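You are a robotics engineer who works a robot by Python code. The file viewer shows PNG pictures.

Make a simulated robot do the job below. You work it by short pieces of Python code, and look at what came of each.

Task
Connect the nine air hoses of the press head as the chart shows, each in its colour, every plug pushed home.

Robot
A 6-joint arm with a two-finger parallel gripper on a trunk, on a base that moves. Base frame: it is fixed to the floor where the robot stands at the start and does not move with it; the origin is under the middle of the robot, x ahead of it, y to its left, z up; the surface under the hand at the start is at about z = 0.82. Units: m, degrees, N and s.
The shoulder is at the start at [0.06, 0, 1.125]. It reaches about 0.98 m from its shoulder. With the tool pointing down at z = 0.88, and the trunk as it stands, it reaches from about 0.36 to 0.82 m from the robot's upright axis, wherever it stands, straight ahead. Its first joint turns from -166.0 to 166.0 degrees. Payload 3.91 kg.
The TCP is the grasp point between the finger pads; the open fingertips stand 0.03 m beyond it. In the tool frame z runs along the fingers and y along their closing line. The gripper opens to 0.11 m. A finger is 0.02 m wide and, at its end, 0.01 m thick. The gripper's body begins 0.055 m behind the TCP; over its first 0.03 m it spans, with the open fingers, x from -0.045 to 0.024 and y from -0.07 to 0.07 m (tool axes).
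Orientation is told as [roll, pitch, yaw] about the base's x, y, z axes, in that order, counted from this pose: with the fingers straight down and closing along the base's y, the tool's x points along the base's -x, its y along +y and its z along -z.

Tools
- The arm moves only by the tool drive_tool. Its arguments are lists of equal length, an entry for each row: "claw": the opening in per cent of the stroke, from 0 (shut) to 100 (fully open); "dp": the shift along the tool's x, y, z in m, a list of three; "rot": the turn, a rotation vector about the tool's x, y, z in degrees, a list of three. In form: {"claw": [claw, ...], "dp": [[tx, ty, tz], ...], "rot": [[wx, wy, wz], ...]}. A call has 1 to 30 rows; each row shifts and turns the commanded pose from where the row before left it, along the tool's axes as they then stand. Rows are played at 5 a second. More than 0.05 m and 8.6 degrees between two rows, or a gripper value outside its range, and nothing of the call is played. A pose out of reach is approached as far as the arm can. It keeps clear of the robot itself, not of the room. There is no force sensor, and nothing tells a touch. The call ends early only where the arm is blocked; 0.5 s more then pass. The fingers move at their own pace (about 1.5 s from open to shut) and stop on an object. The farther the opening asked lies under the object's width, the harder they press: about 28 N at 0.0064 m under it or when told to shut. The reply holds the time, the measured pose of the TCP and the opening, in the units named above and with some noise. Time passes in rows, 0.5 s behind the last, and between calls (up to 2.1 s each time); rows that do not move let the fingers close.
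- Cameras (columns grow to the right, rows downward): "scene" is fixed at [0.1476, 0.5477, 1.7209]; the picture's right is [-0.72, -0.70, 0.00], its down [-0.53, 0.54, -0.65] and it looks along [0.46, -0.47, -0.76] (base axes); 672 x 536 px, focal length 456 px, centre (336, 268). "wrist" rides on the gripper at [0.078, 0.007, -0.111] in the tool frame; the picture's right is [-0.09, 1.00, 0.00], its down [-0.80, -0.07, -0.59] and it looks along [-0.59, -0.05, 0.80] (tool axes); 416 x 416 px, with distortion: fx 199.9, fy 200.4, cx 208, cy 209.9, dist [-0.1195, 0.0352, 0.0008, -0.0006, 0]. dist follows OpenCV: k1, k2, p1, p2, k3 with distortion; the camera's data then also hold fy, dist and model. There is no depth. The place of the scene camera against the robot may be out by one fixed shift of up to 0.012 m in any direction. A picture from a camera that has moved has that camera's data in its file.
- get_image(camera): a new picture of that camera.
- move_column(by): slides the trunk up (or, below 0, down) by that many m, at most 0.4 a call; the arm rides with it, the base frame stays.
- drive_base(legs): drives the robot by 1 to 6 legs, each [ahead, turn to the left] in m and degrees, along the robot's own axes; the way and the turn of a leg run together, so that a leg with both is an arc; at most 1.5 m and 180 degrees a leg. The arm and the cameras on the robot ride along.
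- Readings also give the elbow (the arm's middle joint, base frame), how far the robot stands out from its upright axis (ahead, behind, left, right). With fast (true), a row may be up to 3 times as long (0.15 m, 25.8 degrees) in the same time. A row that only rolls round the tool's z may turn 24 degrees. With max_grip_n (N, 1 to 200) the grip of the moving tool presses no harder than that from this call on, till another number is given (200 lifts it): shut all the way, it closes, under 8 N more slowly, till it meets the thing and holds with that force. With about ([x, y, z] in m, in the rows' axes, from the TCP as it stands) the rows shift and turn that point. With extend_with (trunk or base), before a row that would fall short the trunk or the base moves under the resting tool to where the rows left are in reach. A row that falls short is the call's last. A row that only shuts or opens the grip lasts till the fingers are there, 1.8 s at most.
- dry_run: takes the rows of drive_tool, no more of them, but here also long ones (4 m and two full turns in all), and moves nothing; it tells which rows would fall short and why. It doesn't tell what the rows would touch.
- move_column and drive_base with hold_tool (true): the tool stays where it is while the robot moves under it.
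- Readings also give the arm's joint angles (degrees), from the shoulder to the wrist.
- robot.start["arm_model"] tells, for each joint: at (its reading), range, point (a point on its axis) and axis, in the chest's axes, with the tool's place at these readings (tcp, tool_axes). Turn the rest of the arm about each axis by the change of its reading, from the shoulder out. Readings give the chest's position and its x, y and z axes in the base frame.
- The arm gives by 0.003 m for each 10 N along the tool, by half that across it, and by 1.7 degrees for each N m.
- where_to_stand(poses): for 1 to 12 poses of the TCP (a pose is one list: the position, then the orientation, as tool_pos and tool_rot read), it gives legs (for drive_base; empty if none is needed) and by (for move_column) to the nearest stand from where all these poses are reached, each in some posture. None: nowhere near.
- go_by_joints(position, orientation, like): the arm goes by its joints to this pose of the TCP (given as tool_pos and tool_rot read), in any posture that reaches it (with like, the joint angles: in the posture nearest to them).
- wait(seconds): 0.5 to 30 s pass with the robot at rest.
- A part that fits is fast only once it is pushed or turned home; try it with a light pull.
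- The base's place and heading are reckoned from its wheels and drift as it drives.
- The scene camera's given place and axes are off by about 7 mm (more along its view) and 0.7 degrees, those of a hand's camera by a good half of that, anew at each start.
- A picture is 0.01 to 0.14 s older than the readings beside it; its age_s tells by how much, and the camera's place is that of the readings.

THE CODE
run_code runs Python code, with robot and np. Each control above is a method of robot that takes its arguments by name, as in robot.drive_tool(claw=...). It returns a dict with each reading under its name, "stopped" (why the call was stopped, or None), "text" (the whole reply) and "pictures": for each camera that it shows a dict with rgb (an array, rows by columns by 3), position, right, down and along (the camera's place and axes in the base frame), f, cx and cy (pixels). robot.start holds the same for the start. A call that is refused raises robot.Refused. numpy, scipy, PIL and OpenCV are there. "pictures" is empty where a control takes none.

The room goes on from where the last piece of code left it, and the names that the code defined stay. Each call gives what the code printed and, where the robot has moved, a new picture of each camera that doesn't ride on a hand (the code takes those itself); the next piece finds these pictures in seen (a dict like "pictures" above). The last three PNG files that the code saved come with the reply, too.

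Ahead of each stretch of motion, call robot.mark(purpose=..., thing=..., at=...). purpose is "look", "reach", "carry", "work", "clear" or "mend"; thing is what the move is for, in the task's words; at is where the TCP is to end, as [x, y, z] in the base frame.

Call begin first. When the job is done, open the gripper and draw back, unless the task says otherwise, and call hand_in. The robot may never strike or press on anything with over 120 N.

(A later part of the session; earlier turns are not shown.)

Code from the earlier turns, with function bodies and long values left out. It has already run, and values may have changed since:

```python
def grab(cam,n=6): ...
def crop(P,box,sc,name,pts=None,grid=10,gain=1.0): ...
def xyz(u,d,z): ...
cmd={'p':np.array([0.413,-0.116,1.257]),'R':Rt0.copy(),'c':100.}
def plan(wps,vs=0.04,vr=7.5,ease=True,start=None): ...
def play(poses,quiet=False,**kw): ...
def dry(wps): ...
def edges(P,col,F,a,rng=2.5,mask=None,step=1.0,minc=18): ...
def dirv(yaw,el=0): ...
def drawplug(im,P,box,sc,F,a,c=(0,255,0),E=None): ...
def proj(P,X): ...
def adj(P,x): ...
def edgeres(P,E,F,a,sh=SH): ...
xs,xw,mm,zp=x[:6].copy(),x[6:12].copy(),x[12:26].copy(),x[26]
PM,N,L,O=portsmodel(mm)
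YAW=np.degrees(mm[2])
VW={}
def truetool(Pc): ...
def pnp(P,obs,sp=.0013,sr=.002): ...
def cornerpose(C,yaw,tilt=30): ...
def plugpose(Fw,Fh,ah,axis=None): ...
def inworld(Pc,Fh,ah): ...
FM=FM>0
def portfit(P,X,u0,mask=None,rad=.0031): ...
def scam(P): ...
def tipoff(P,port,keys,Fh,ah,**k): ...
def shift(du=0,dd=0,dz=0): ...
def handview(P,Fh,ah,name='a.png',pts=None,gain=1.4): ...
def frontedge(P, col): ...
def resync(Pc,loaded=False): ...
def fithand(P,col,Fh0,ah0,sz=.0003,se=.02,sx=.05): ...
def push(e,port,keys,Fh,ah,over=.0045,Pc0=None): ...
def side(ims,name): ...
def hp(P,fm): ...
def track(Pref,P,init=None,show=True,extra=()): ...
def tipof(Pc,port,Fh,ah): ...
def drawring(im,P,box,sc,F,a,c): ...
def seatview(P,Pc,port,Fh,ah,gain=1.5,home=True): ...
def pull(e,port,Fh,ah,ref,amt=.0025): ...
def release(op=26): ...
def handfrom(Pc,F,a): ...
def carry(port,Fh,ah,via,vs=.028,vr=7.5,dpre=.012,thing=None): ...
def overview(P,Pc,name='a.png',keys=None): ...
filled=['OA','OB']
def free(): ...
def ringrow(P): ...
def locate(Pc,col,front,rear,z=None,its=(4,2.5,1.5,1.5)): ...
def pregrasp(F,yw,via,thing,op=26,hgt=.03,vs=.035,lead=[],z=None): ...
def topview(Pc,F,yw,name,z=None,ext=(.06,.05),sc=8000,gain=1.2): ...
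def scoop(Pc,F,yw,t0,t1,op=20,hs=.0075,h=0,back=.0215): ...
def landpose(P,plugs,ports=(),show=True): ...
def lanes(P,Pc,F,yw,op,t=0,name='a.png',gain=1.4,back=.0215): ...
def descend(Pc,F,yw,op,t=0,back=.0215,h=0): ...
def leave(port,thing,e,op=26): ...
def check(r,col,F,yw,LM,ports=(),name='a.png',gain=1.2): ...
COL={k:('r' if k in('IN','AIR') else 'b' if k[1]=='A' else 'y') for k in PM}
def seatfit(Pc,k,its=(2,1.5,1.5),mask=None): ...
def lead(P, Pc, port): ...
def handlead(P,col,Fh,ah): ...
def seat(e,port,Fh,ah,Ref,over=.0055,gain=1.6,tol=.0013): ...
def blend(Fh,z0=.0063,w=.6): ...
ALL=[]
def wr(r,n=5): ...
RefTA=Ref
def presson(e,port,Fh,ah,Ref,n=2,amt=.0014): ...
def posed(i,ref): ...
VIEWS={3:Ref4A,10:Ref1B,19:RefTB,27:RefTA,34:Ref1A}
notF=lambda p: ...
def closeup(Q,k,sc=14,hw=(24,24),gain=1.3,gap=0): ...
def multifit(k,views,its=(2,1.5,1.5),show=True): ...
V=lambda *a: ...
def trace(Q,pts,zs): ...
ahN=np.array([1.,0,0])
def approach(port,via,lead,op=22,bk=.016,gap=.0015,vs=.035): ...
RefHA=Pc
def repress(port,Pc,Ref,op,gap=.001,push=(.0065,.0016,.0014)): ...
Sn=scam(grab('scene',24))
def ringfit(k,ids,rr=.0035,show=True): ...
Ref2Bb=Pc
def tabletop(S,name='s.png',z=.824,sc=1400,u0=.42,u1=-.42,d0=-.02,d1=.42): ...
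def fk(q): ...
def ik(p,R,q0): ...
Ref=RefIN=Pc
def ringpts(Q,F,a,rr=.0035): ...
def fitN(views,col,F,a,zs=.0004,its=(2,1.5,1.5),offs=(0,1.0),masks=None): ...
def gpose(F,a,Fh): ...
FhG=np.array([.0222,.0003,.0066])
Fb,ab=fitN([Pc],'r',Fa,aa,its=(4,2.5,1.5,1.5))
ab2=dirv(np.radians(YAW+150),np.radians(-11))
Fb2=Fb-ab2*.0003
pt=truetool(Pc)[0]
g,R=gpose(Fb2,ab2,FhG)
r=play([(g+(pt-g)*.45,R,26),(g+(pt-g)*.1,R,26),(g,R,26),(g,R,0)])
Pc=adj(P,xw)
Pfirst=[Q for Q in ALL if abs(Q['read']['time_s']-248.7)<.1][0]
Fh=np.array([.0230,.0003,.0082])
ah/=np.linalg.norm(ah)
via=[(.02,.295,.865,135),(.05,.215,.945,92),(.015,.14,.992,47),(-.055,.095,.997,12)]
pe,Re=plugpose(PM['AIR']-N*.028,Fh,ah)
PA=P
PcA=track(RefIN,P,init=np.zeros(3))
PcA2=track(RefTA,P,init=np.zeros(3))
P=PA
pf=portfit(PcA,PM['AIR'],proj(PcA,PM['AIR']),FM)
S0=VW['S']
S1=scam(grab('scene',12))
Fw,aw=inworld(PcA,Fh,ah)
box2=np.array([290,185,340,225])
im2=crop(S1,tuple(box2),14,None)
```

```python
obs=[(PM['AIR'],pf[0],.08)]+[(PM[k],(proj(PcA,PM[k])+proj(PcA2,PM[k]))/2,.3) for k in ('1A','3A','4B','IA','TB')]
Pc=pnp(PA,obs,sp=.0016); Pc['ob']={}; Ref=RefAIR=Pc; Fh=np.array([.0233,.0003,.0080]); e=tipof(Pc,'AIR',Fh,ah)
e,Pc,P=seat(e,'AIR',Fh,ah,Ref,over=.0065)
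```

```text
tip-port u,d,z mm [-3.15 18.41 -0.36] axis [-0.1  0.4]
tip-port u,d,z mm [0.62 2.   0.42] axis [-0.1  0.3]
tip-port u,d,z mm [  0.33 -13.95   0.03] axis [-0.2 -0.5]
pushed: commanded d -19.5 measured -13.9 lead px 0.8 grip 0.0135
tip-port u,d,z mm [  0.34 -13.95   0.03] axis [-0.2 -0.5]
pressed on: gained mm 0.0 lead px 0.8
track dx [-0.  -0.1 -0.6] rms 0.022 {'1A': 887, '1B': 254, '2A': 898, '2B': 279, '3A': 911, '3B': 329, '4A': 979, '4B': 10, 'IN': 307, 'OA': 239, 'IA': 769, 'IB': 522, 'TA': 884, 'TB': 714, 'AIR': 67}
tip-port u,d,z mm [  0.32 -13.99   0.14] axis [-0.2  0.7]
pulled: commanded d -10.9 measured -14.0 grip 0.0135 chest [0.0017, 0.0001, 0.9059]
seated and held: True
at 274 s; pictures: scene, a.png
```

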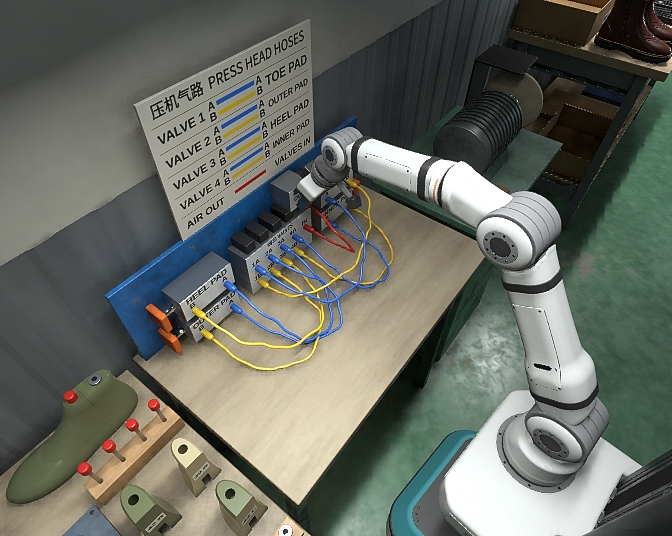

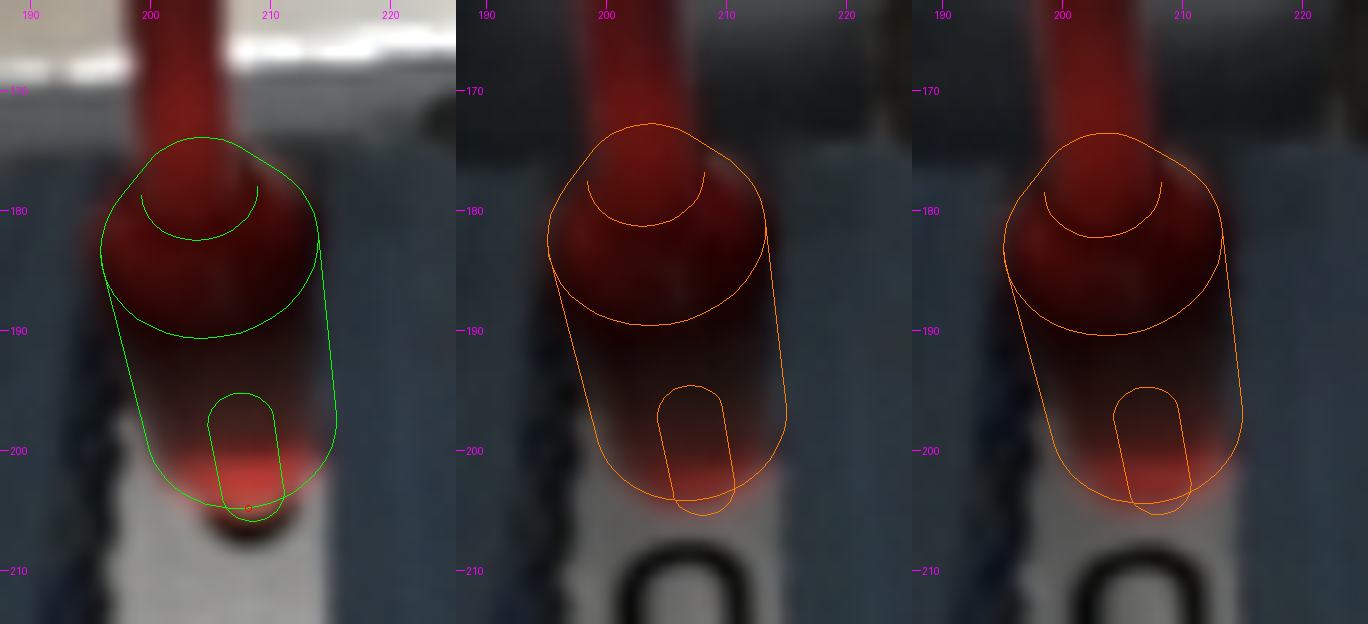

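```python
filled.append('AIR'); eAIR=e
T={i:Q['read']['time_s'] for i,Q in enumerate(ALL)}; print({i:t for i,t in T.items() if i>44})
iIN=[i for i,t in T.items() if 252<t<258]; iA=[i for i,t in T.items() if t>270]
for i in iIN: VIEWS[i]=track(RefIN,ALL[i],show=False)
for i in iA: VIEWS[i]=track(RefAIR,ALL[i],show=False)
for i in (47,48,49): VIEWS[i]=track(Ref2Bb,ALL[i],show=False)
a,b=iIN[0],iIN[-1]; c,d_=iA[0],iA[-1]
ringfit('2B',[a,b,c,d_]); ringfit('3B',[45,46,a,b,c,d_]); ringfit('1B',[45,46,c,d_]); ringfit('4B',[45,46,a,b]); ringfit('TA',[a,b,c,d_]); ringfit('TB',[27,31,c,d_]); ringfit('IA',[45,a,b,c,d_]); ringfit('IB',[27,31,c,d_]); ringfit('1A',[41,42,45,c,d_]); ringfit('2A',[41,42,45,a,c,d_]); ringfit('3A',[41,42,a,b,c,d_]); ringfit('4A',[45,46,a,b,c,d_])
multifit('2B',V(c,d_)); multifit('3B',V(c,d_)); multifit('1B',V(c,d_)); multifit('TA',V(45,a,b,c,d_)); multifit('HA',V(45,46,47)); multifit('1A',V(41,45,c,d_))
side([closeup(VIEWS[45],'HA',sc=8,hw=(24,24)),closeup(VIEWS[46],'HA',sc=7,hw=(30,27)),closeup(VIEWS[d_],'TA',sc=8,hw=(24,24))],'a.png')
```

```text
{45: 238.5, 46: 239.8, 47: 241.2, 48: 241.9, 49: 242.3, 50: 247.1, 51: 248.7, 52: 252.9, 53: 253.9, 54: 254.5, 55: 255.9, 56: 256.3, 57: 257.0, 58: 262.8, 59: 263.7, 60: 265.2, 61: 270.4, 62: 271.2, 63: 272.4, 64: 272.8, 65: 273.5}
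2B [52, 57, 61, 65] gap,du,dz [ 1.48 -1.56  2.29] [0.06  0.059 0.036 0.045]
3B [45, 46, 52, 57, 61, 65] gap,du,dz [ 0.4   0.51 -0.37] [0.057 0.062 0.056 0.061 0.045 0.026]
1B [45, 46, 61, 65] gap,du,dz [ 0.81 -0.66 -0.23] [0.039 0.064 0.045 0.071]
4B [45, 46, 52, 57] gap,du,dz [ 0.51 -0.17 -0.7 ] [0.055 0.056 0.058 0.076]
TA [52, 57, 61, 65] gap,du,dz [ 0.08  0.23 -0.55] [0.057 0.085 0.059 0.051]
TB [27, 31, 61, 65] gap,du,dz [0.73 0.48 0.14] [0.085 0.074 0.047 0.052]
IA [45, 52, 57, 61, 65] gap,du,dz [-0.55 -0.28 -1.26] [0.03  0.047 0.03  0.031 0.023]
IB [27, 31, 61, 65] gap,du,dz [ 0.7  -0.09 -0.07] [0.06  0.054 0.067 0.025]
1A [41, 42, 45, 61, 65] gap,du,dz [-0.49 -0.61 -2.02] [0.058 0.044 0.024 0.054 0.03 ]
2A [41, 42, 45, 52, 61, 65] gap,du,dz [ 0.23 -0.92 -0.59] [0.046 0.047 0.019 0.056 0.058 0.045]
3A [41, 42, 52, 57, 61, 65] gap,du,dz [ 0.33  0.16 -0.88] [0.045 0.036 0.057 0.05  0.035 0.056]
4A [45, 46, 52, 57, 61, 65] gap,du,dz [ 0.67 -0.22 -0.8 ] [0.062 0.064 0.041 0.051 0.029 0.042]
2B gap 0.62 yaw/pitch [-2.2 -0.9] du,dz [0. 0.] rms 0.36 [60, 72] [-0.39 -0.38]
3B gap 1.31 yaw/pitch [-1.7 -2.4] du,dz [0.01 0.  ] rms 0.48 [56, 69] [-0.61 -0.5 ]
1B gap 0.72 yaw/pitch [ 2.1 -1.8] du,dz [-0.02 -0.01] rms 0.36 [61, 77] [-0.21 -0.18]
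TA gap 0.59 yaw/pitch [-1.7 -0.7] du,dz [0.  0.2] rms 0.44 [63, 38, 81, 59, 73] [ 0.04 -0.01 -0.14 -0.22 -0.25]
HA gap 0.13 yaw/pitch [ 0.5 -1.1] du,dz [0.02 0.3 ] rms 0.29 [66, 100, 29] [-0.12 -0.15 -0.14]
1A gap 0.72 yaw/pitch [-0.4 -1. ] du,dz [0.   0.01] rms 0.35 [68, 54, 66, 84] [-0.03 -0.16 -0.09 -0.18]
at 274 s; pictures: a.png
```

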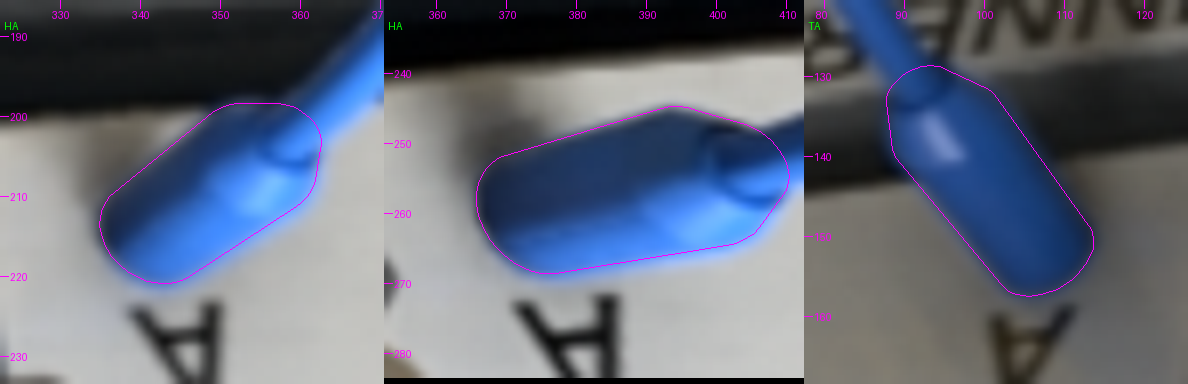

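```python
up=leave('AIR','red plug',eAIR)
pe_,Re_=cornerpose(xyz(-.075,.17,1.10),YAW,tilt=30)
robot.mark(purpose="clear",thing="hand clear of the hoses",at=[float(v) for v in pe_])
r=play(plan([(up,cmd['R'],26),(*cornerpose(xyz(-.075,.075,1.06),YAW),45),(pe_,Re_,100)],vs=.035))
P=wr(r,8); crop(P,(0,0,416,260),3.2,'w.png')
S1=scam(grab('scene',12)); crop(S1,(130,130,420,390),4.2,'s.png')
```

```text
t 276.4 pos [0.6018, -0.0209, 1.1321] err mm [ 0.2 -0.1  1.1] rot err [-0.26  0.4   0.17] grip 0.1097 J [4.3, 4.5, 0.0, 90.3, 6.8, 55.4, -12.9] chest [-0.0002, 0.0001, 0.9053]
at 276 s; pictures: scene, w.png, s.png
```

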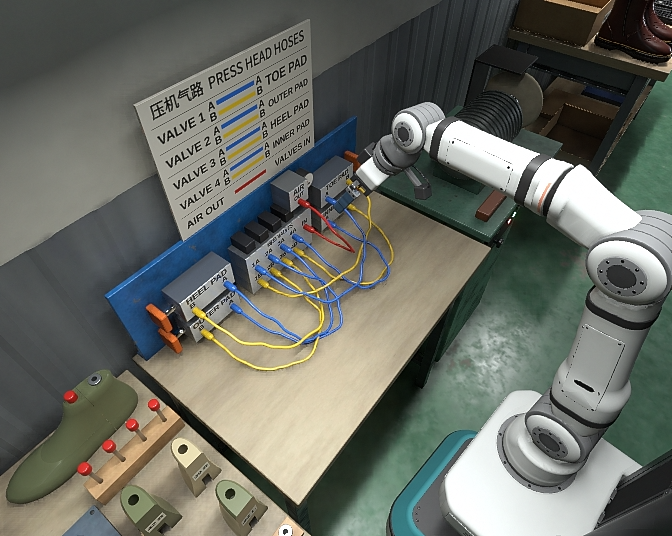

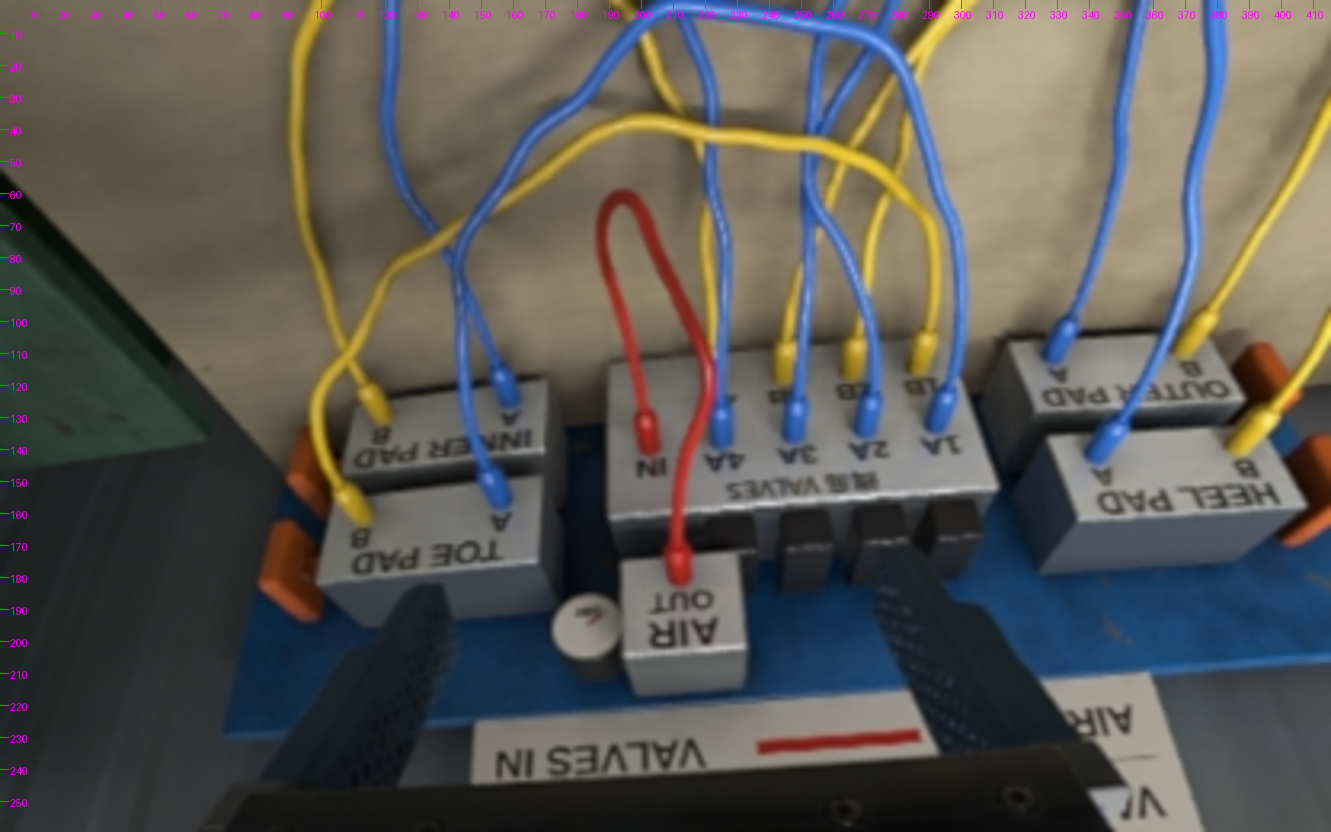

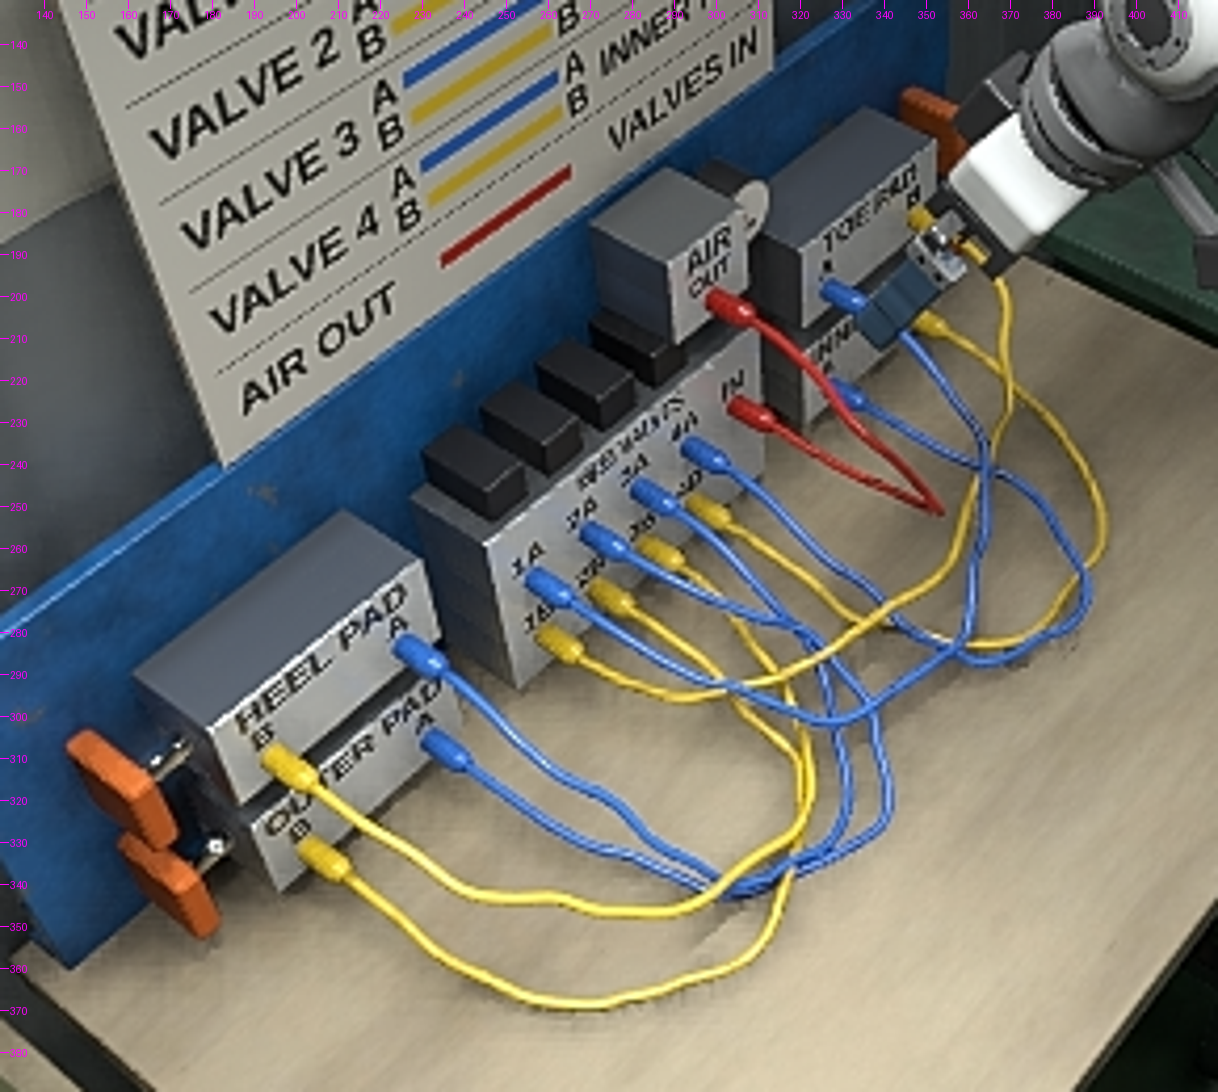

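```python
P=grab('wrist',16); S1=scam(grab('scene',20))
print({k:round(seatfit(S1,k,its=(1.5,1.5,1.5))[0],1) for k in PM if k not in ('TB','IB','TA')})
Q=track(RefHA,P,init=np.zeros(3)); VIEWS[99]=Q
ringfit('HB',[41,42,43,99]); ringfit('OB',[10,11,41,42,99]); ringfit('HA',[45,99]); ringfit('2B',[52,57,61,65,99])
side([closeup(Q,k,sc=11,hw=(15,15),gain=1) for k in ('HB','OB','HA','OA')],'a.png')
side([closeup(S1,k,sc=13,hw=(12,12),gain=1) for k in ('AIR','IN','2B','HB')],'b.png')
```

```text
{'1A': np.float64(1.4), '1B': np.float64(2.3), '2A': np.float64(1.4), '2B': np.float64(2.9), '3A': np.float64(1.3), '3B': np.float64(0.9), '4A': np.float64(1.7), '4B': np.float64(2.6), 'IN': np.float64(1.5), 'OA': np.float64(1.2), 'OB': np.float64(3.6), 'HA': np.float64(2.0), 'HB': np.float64(2.6), 'IA': np.float64(5.9), 'AIR': np.float64(2.4)}
track dx [-0.1 -0.6 -0.2] rms 0.065 {'1A': 486, '2A': 522, '2B': 6, '3A': 500, '3B': 45, '4A': 334, 'OA': 221, 'OB': 311, 'HA': 133, 'HB': 467}
HB [41, 42, 43, 99] gap,du,dz [ 2.13 -1.9  -0.14] [0.06  0.077 0.069 0.006]
OB [10, 11, 41, 42, 99] gap,du,dz [-0.58 -0.46 -1.93] [0.068 0.068 0.078 0.085 0.033]
HA [45, 99] gap,du,dz [ -7.1    6.08 -12.08] [0.133 0.121]
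2B [52, 57, 61, 65, 99] gap,du,dz [ 8.11 -8.15  8.29] [0.041 0.03  0.047 0.02  0.093]
at 276 s; pictures: a.png, b.png
```

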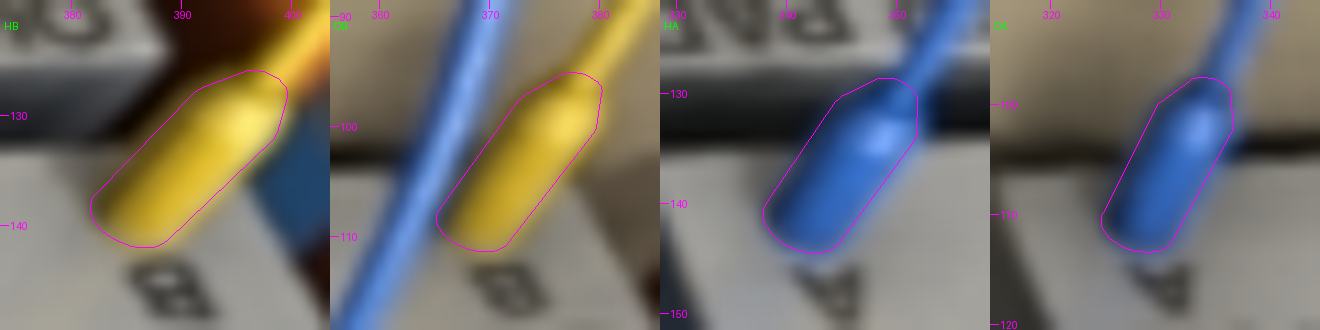

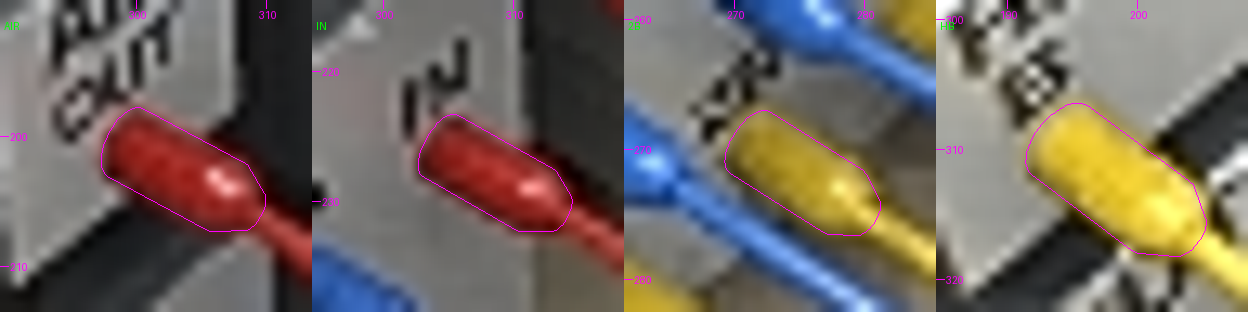

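```python
def frontgap(k,i):
    Q=VIEWS[i]; F=PM[k]; E=edges(Q,COL[k],F,N,2,notF,step=.5); r0=edgeres(Q,E,F,N); r1=edgeres(Q,E,F-N*.001,N); s=r0-r1
    c=proj(Q,F); t=c-proj(Q,F-N*.02); t/=np.linalg.norm(t); fr=(E[:,2:]@t>.75)
    return round(float(np.mean(r0[fr])/np.mean(s[fr])),2) if fr.sum()>6 else None
for k,ids,tag in (('HB',(41,42,43,44),'?'),('OB',(10,11,41,42,43),'?'),('3B',(3,4,10,15,45,46,52),'?'),('1B',(41,42,45,46,61),'home'),('4B',(19,20,27,31,45,52),'home'),('TB',(27,28,31,61,65),'home'),('IB',(27,31,61),'home'),('2B',(61,65),'home'),('2B',(3,4,34,35,45,46),'short'),('HA',(35,40,41),'short'),('HA',(45,46),'home')):
    print(k,tag,[frontgap(k,i) for i in ids])
```

```text
HB ? [-0.27, -0.16, -0.24, -0.31]
OB ? [-0.18, -0.24, -0.46, -0.45, -0.4]
3B ? [-0.38, -0.17, -0.9, -0.68, -0.53, -0.65, 0.01]
1B home [0.44, 0.33, -0.56, -1.28, 0.04]
4B home [0.31, 0.23, 0.18, 0.28, 0.18, 0.23]
TB home [-0.35, -0.28, -0.04, 0.06, 0.21]
IB home [0.1, 0.28, 0.3]
2B home [-0.16, -0.12]
2B short [1.09, 1.14, 0.95, 1.3, -0.21, -0.24]
HA short [1.24, 0.99, 0.54]
HA home [-0.17, 0.31]
at 276 s; pictures: none, as the robot has not moved
```

Request:
hand_in()

```text
Handed in.
```

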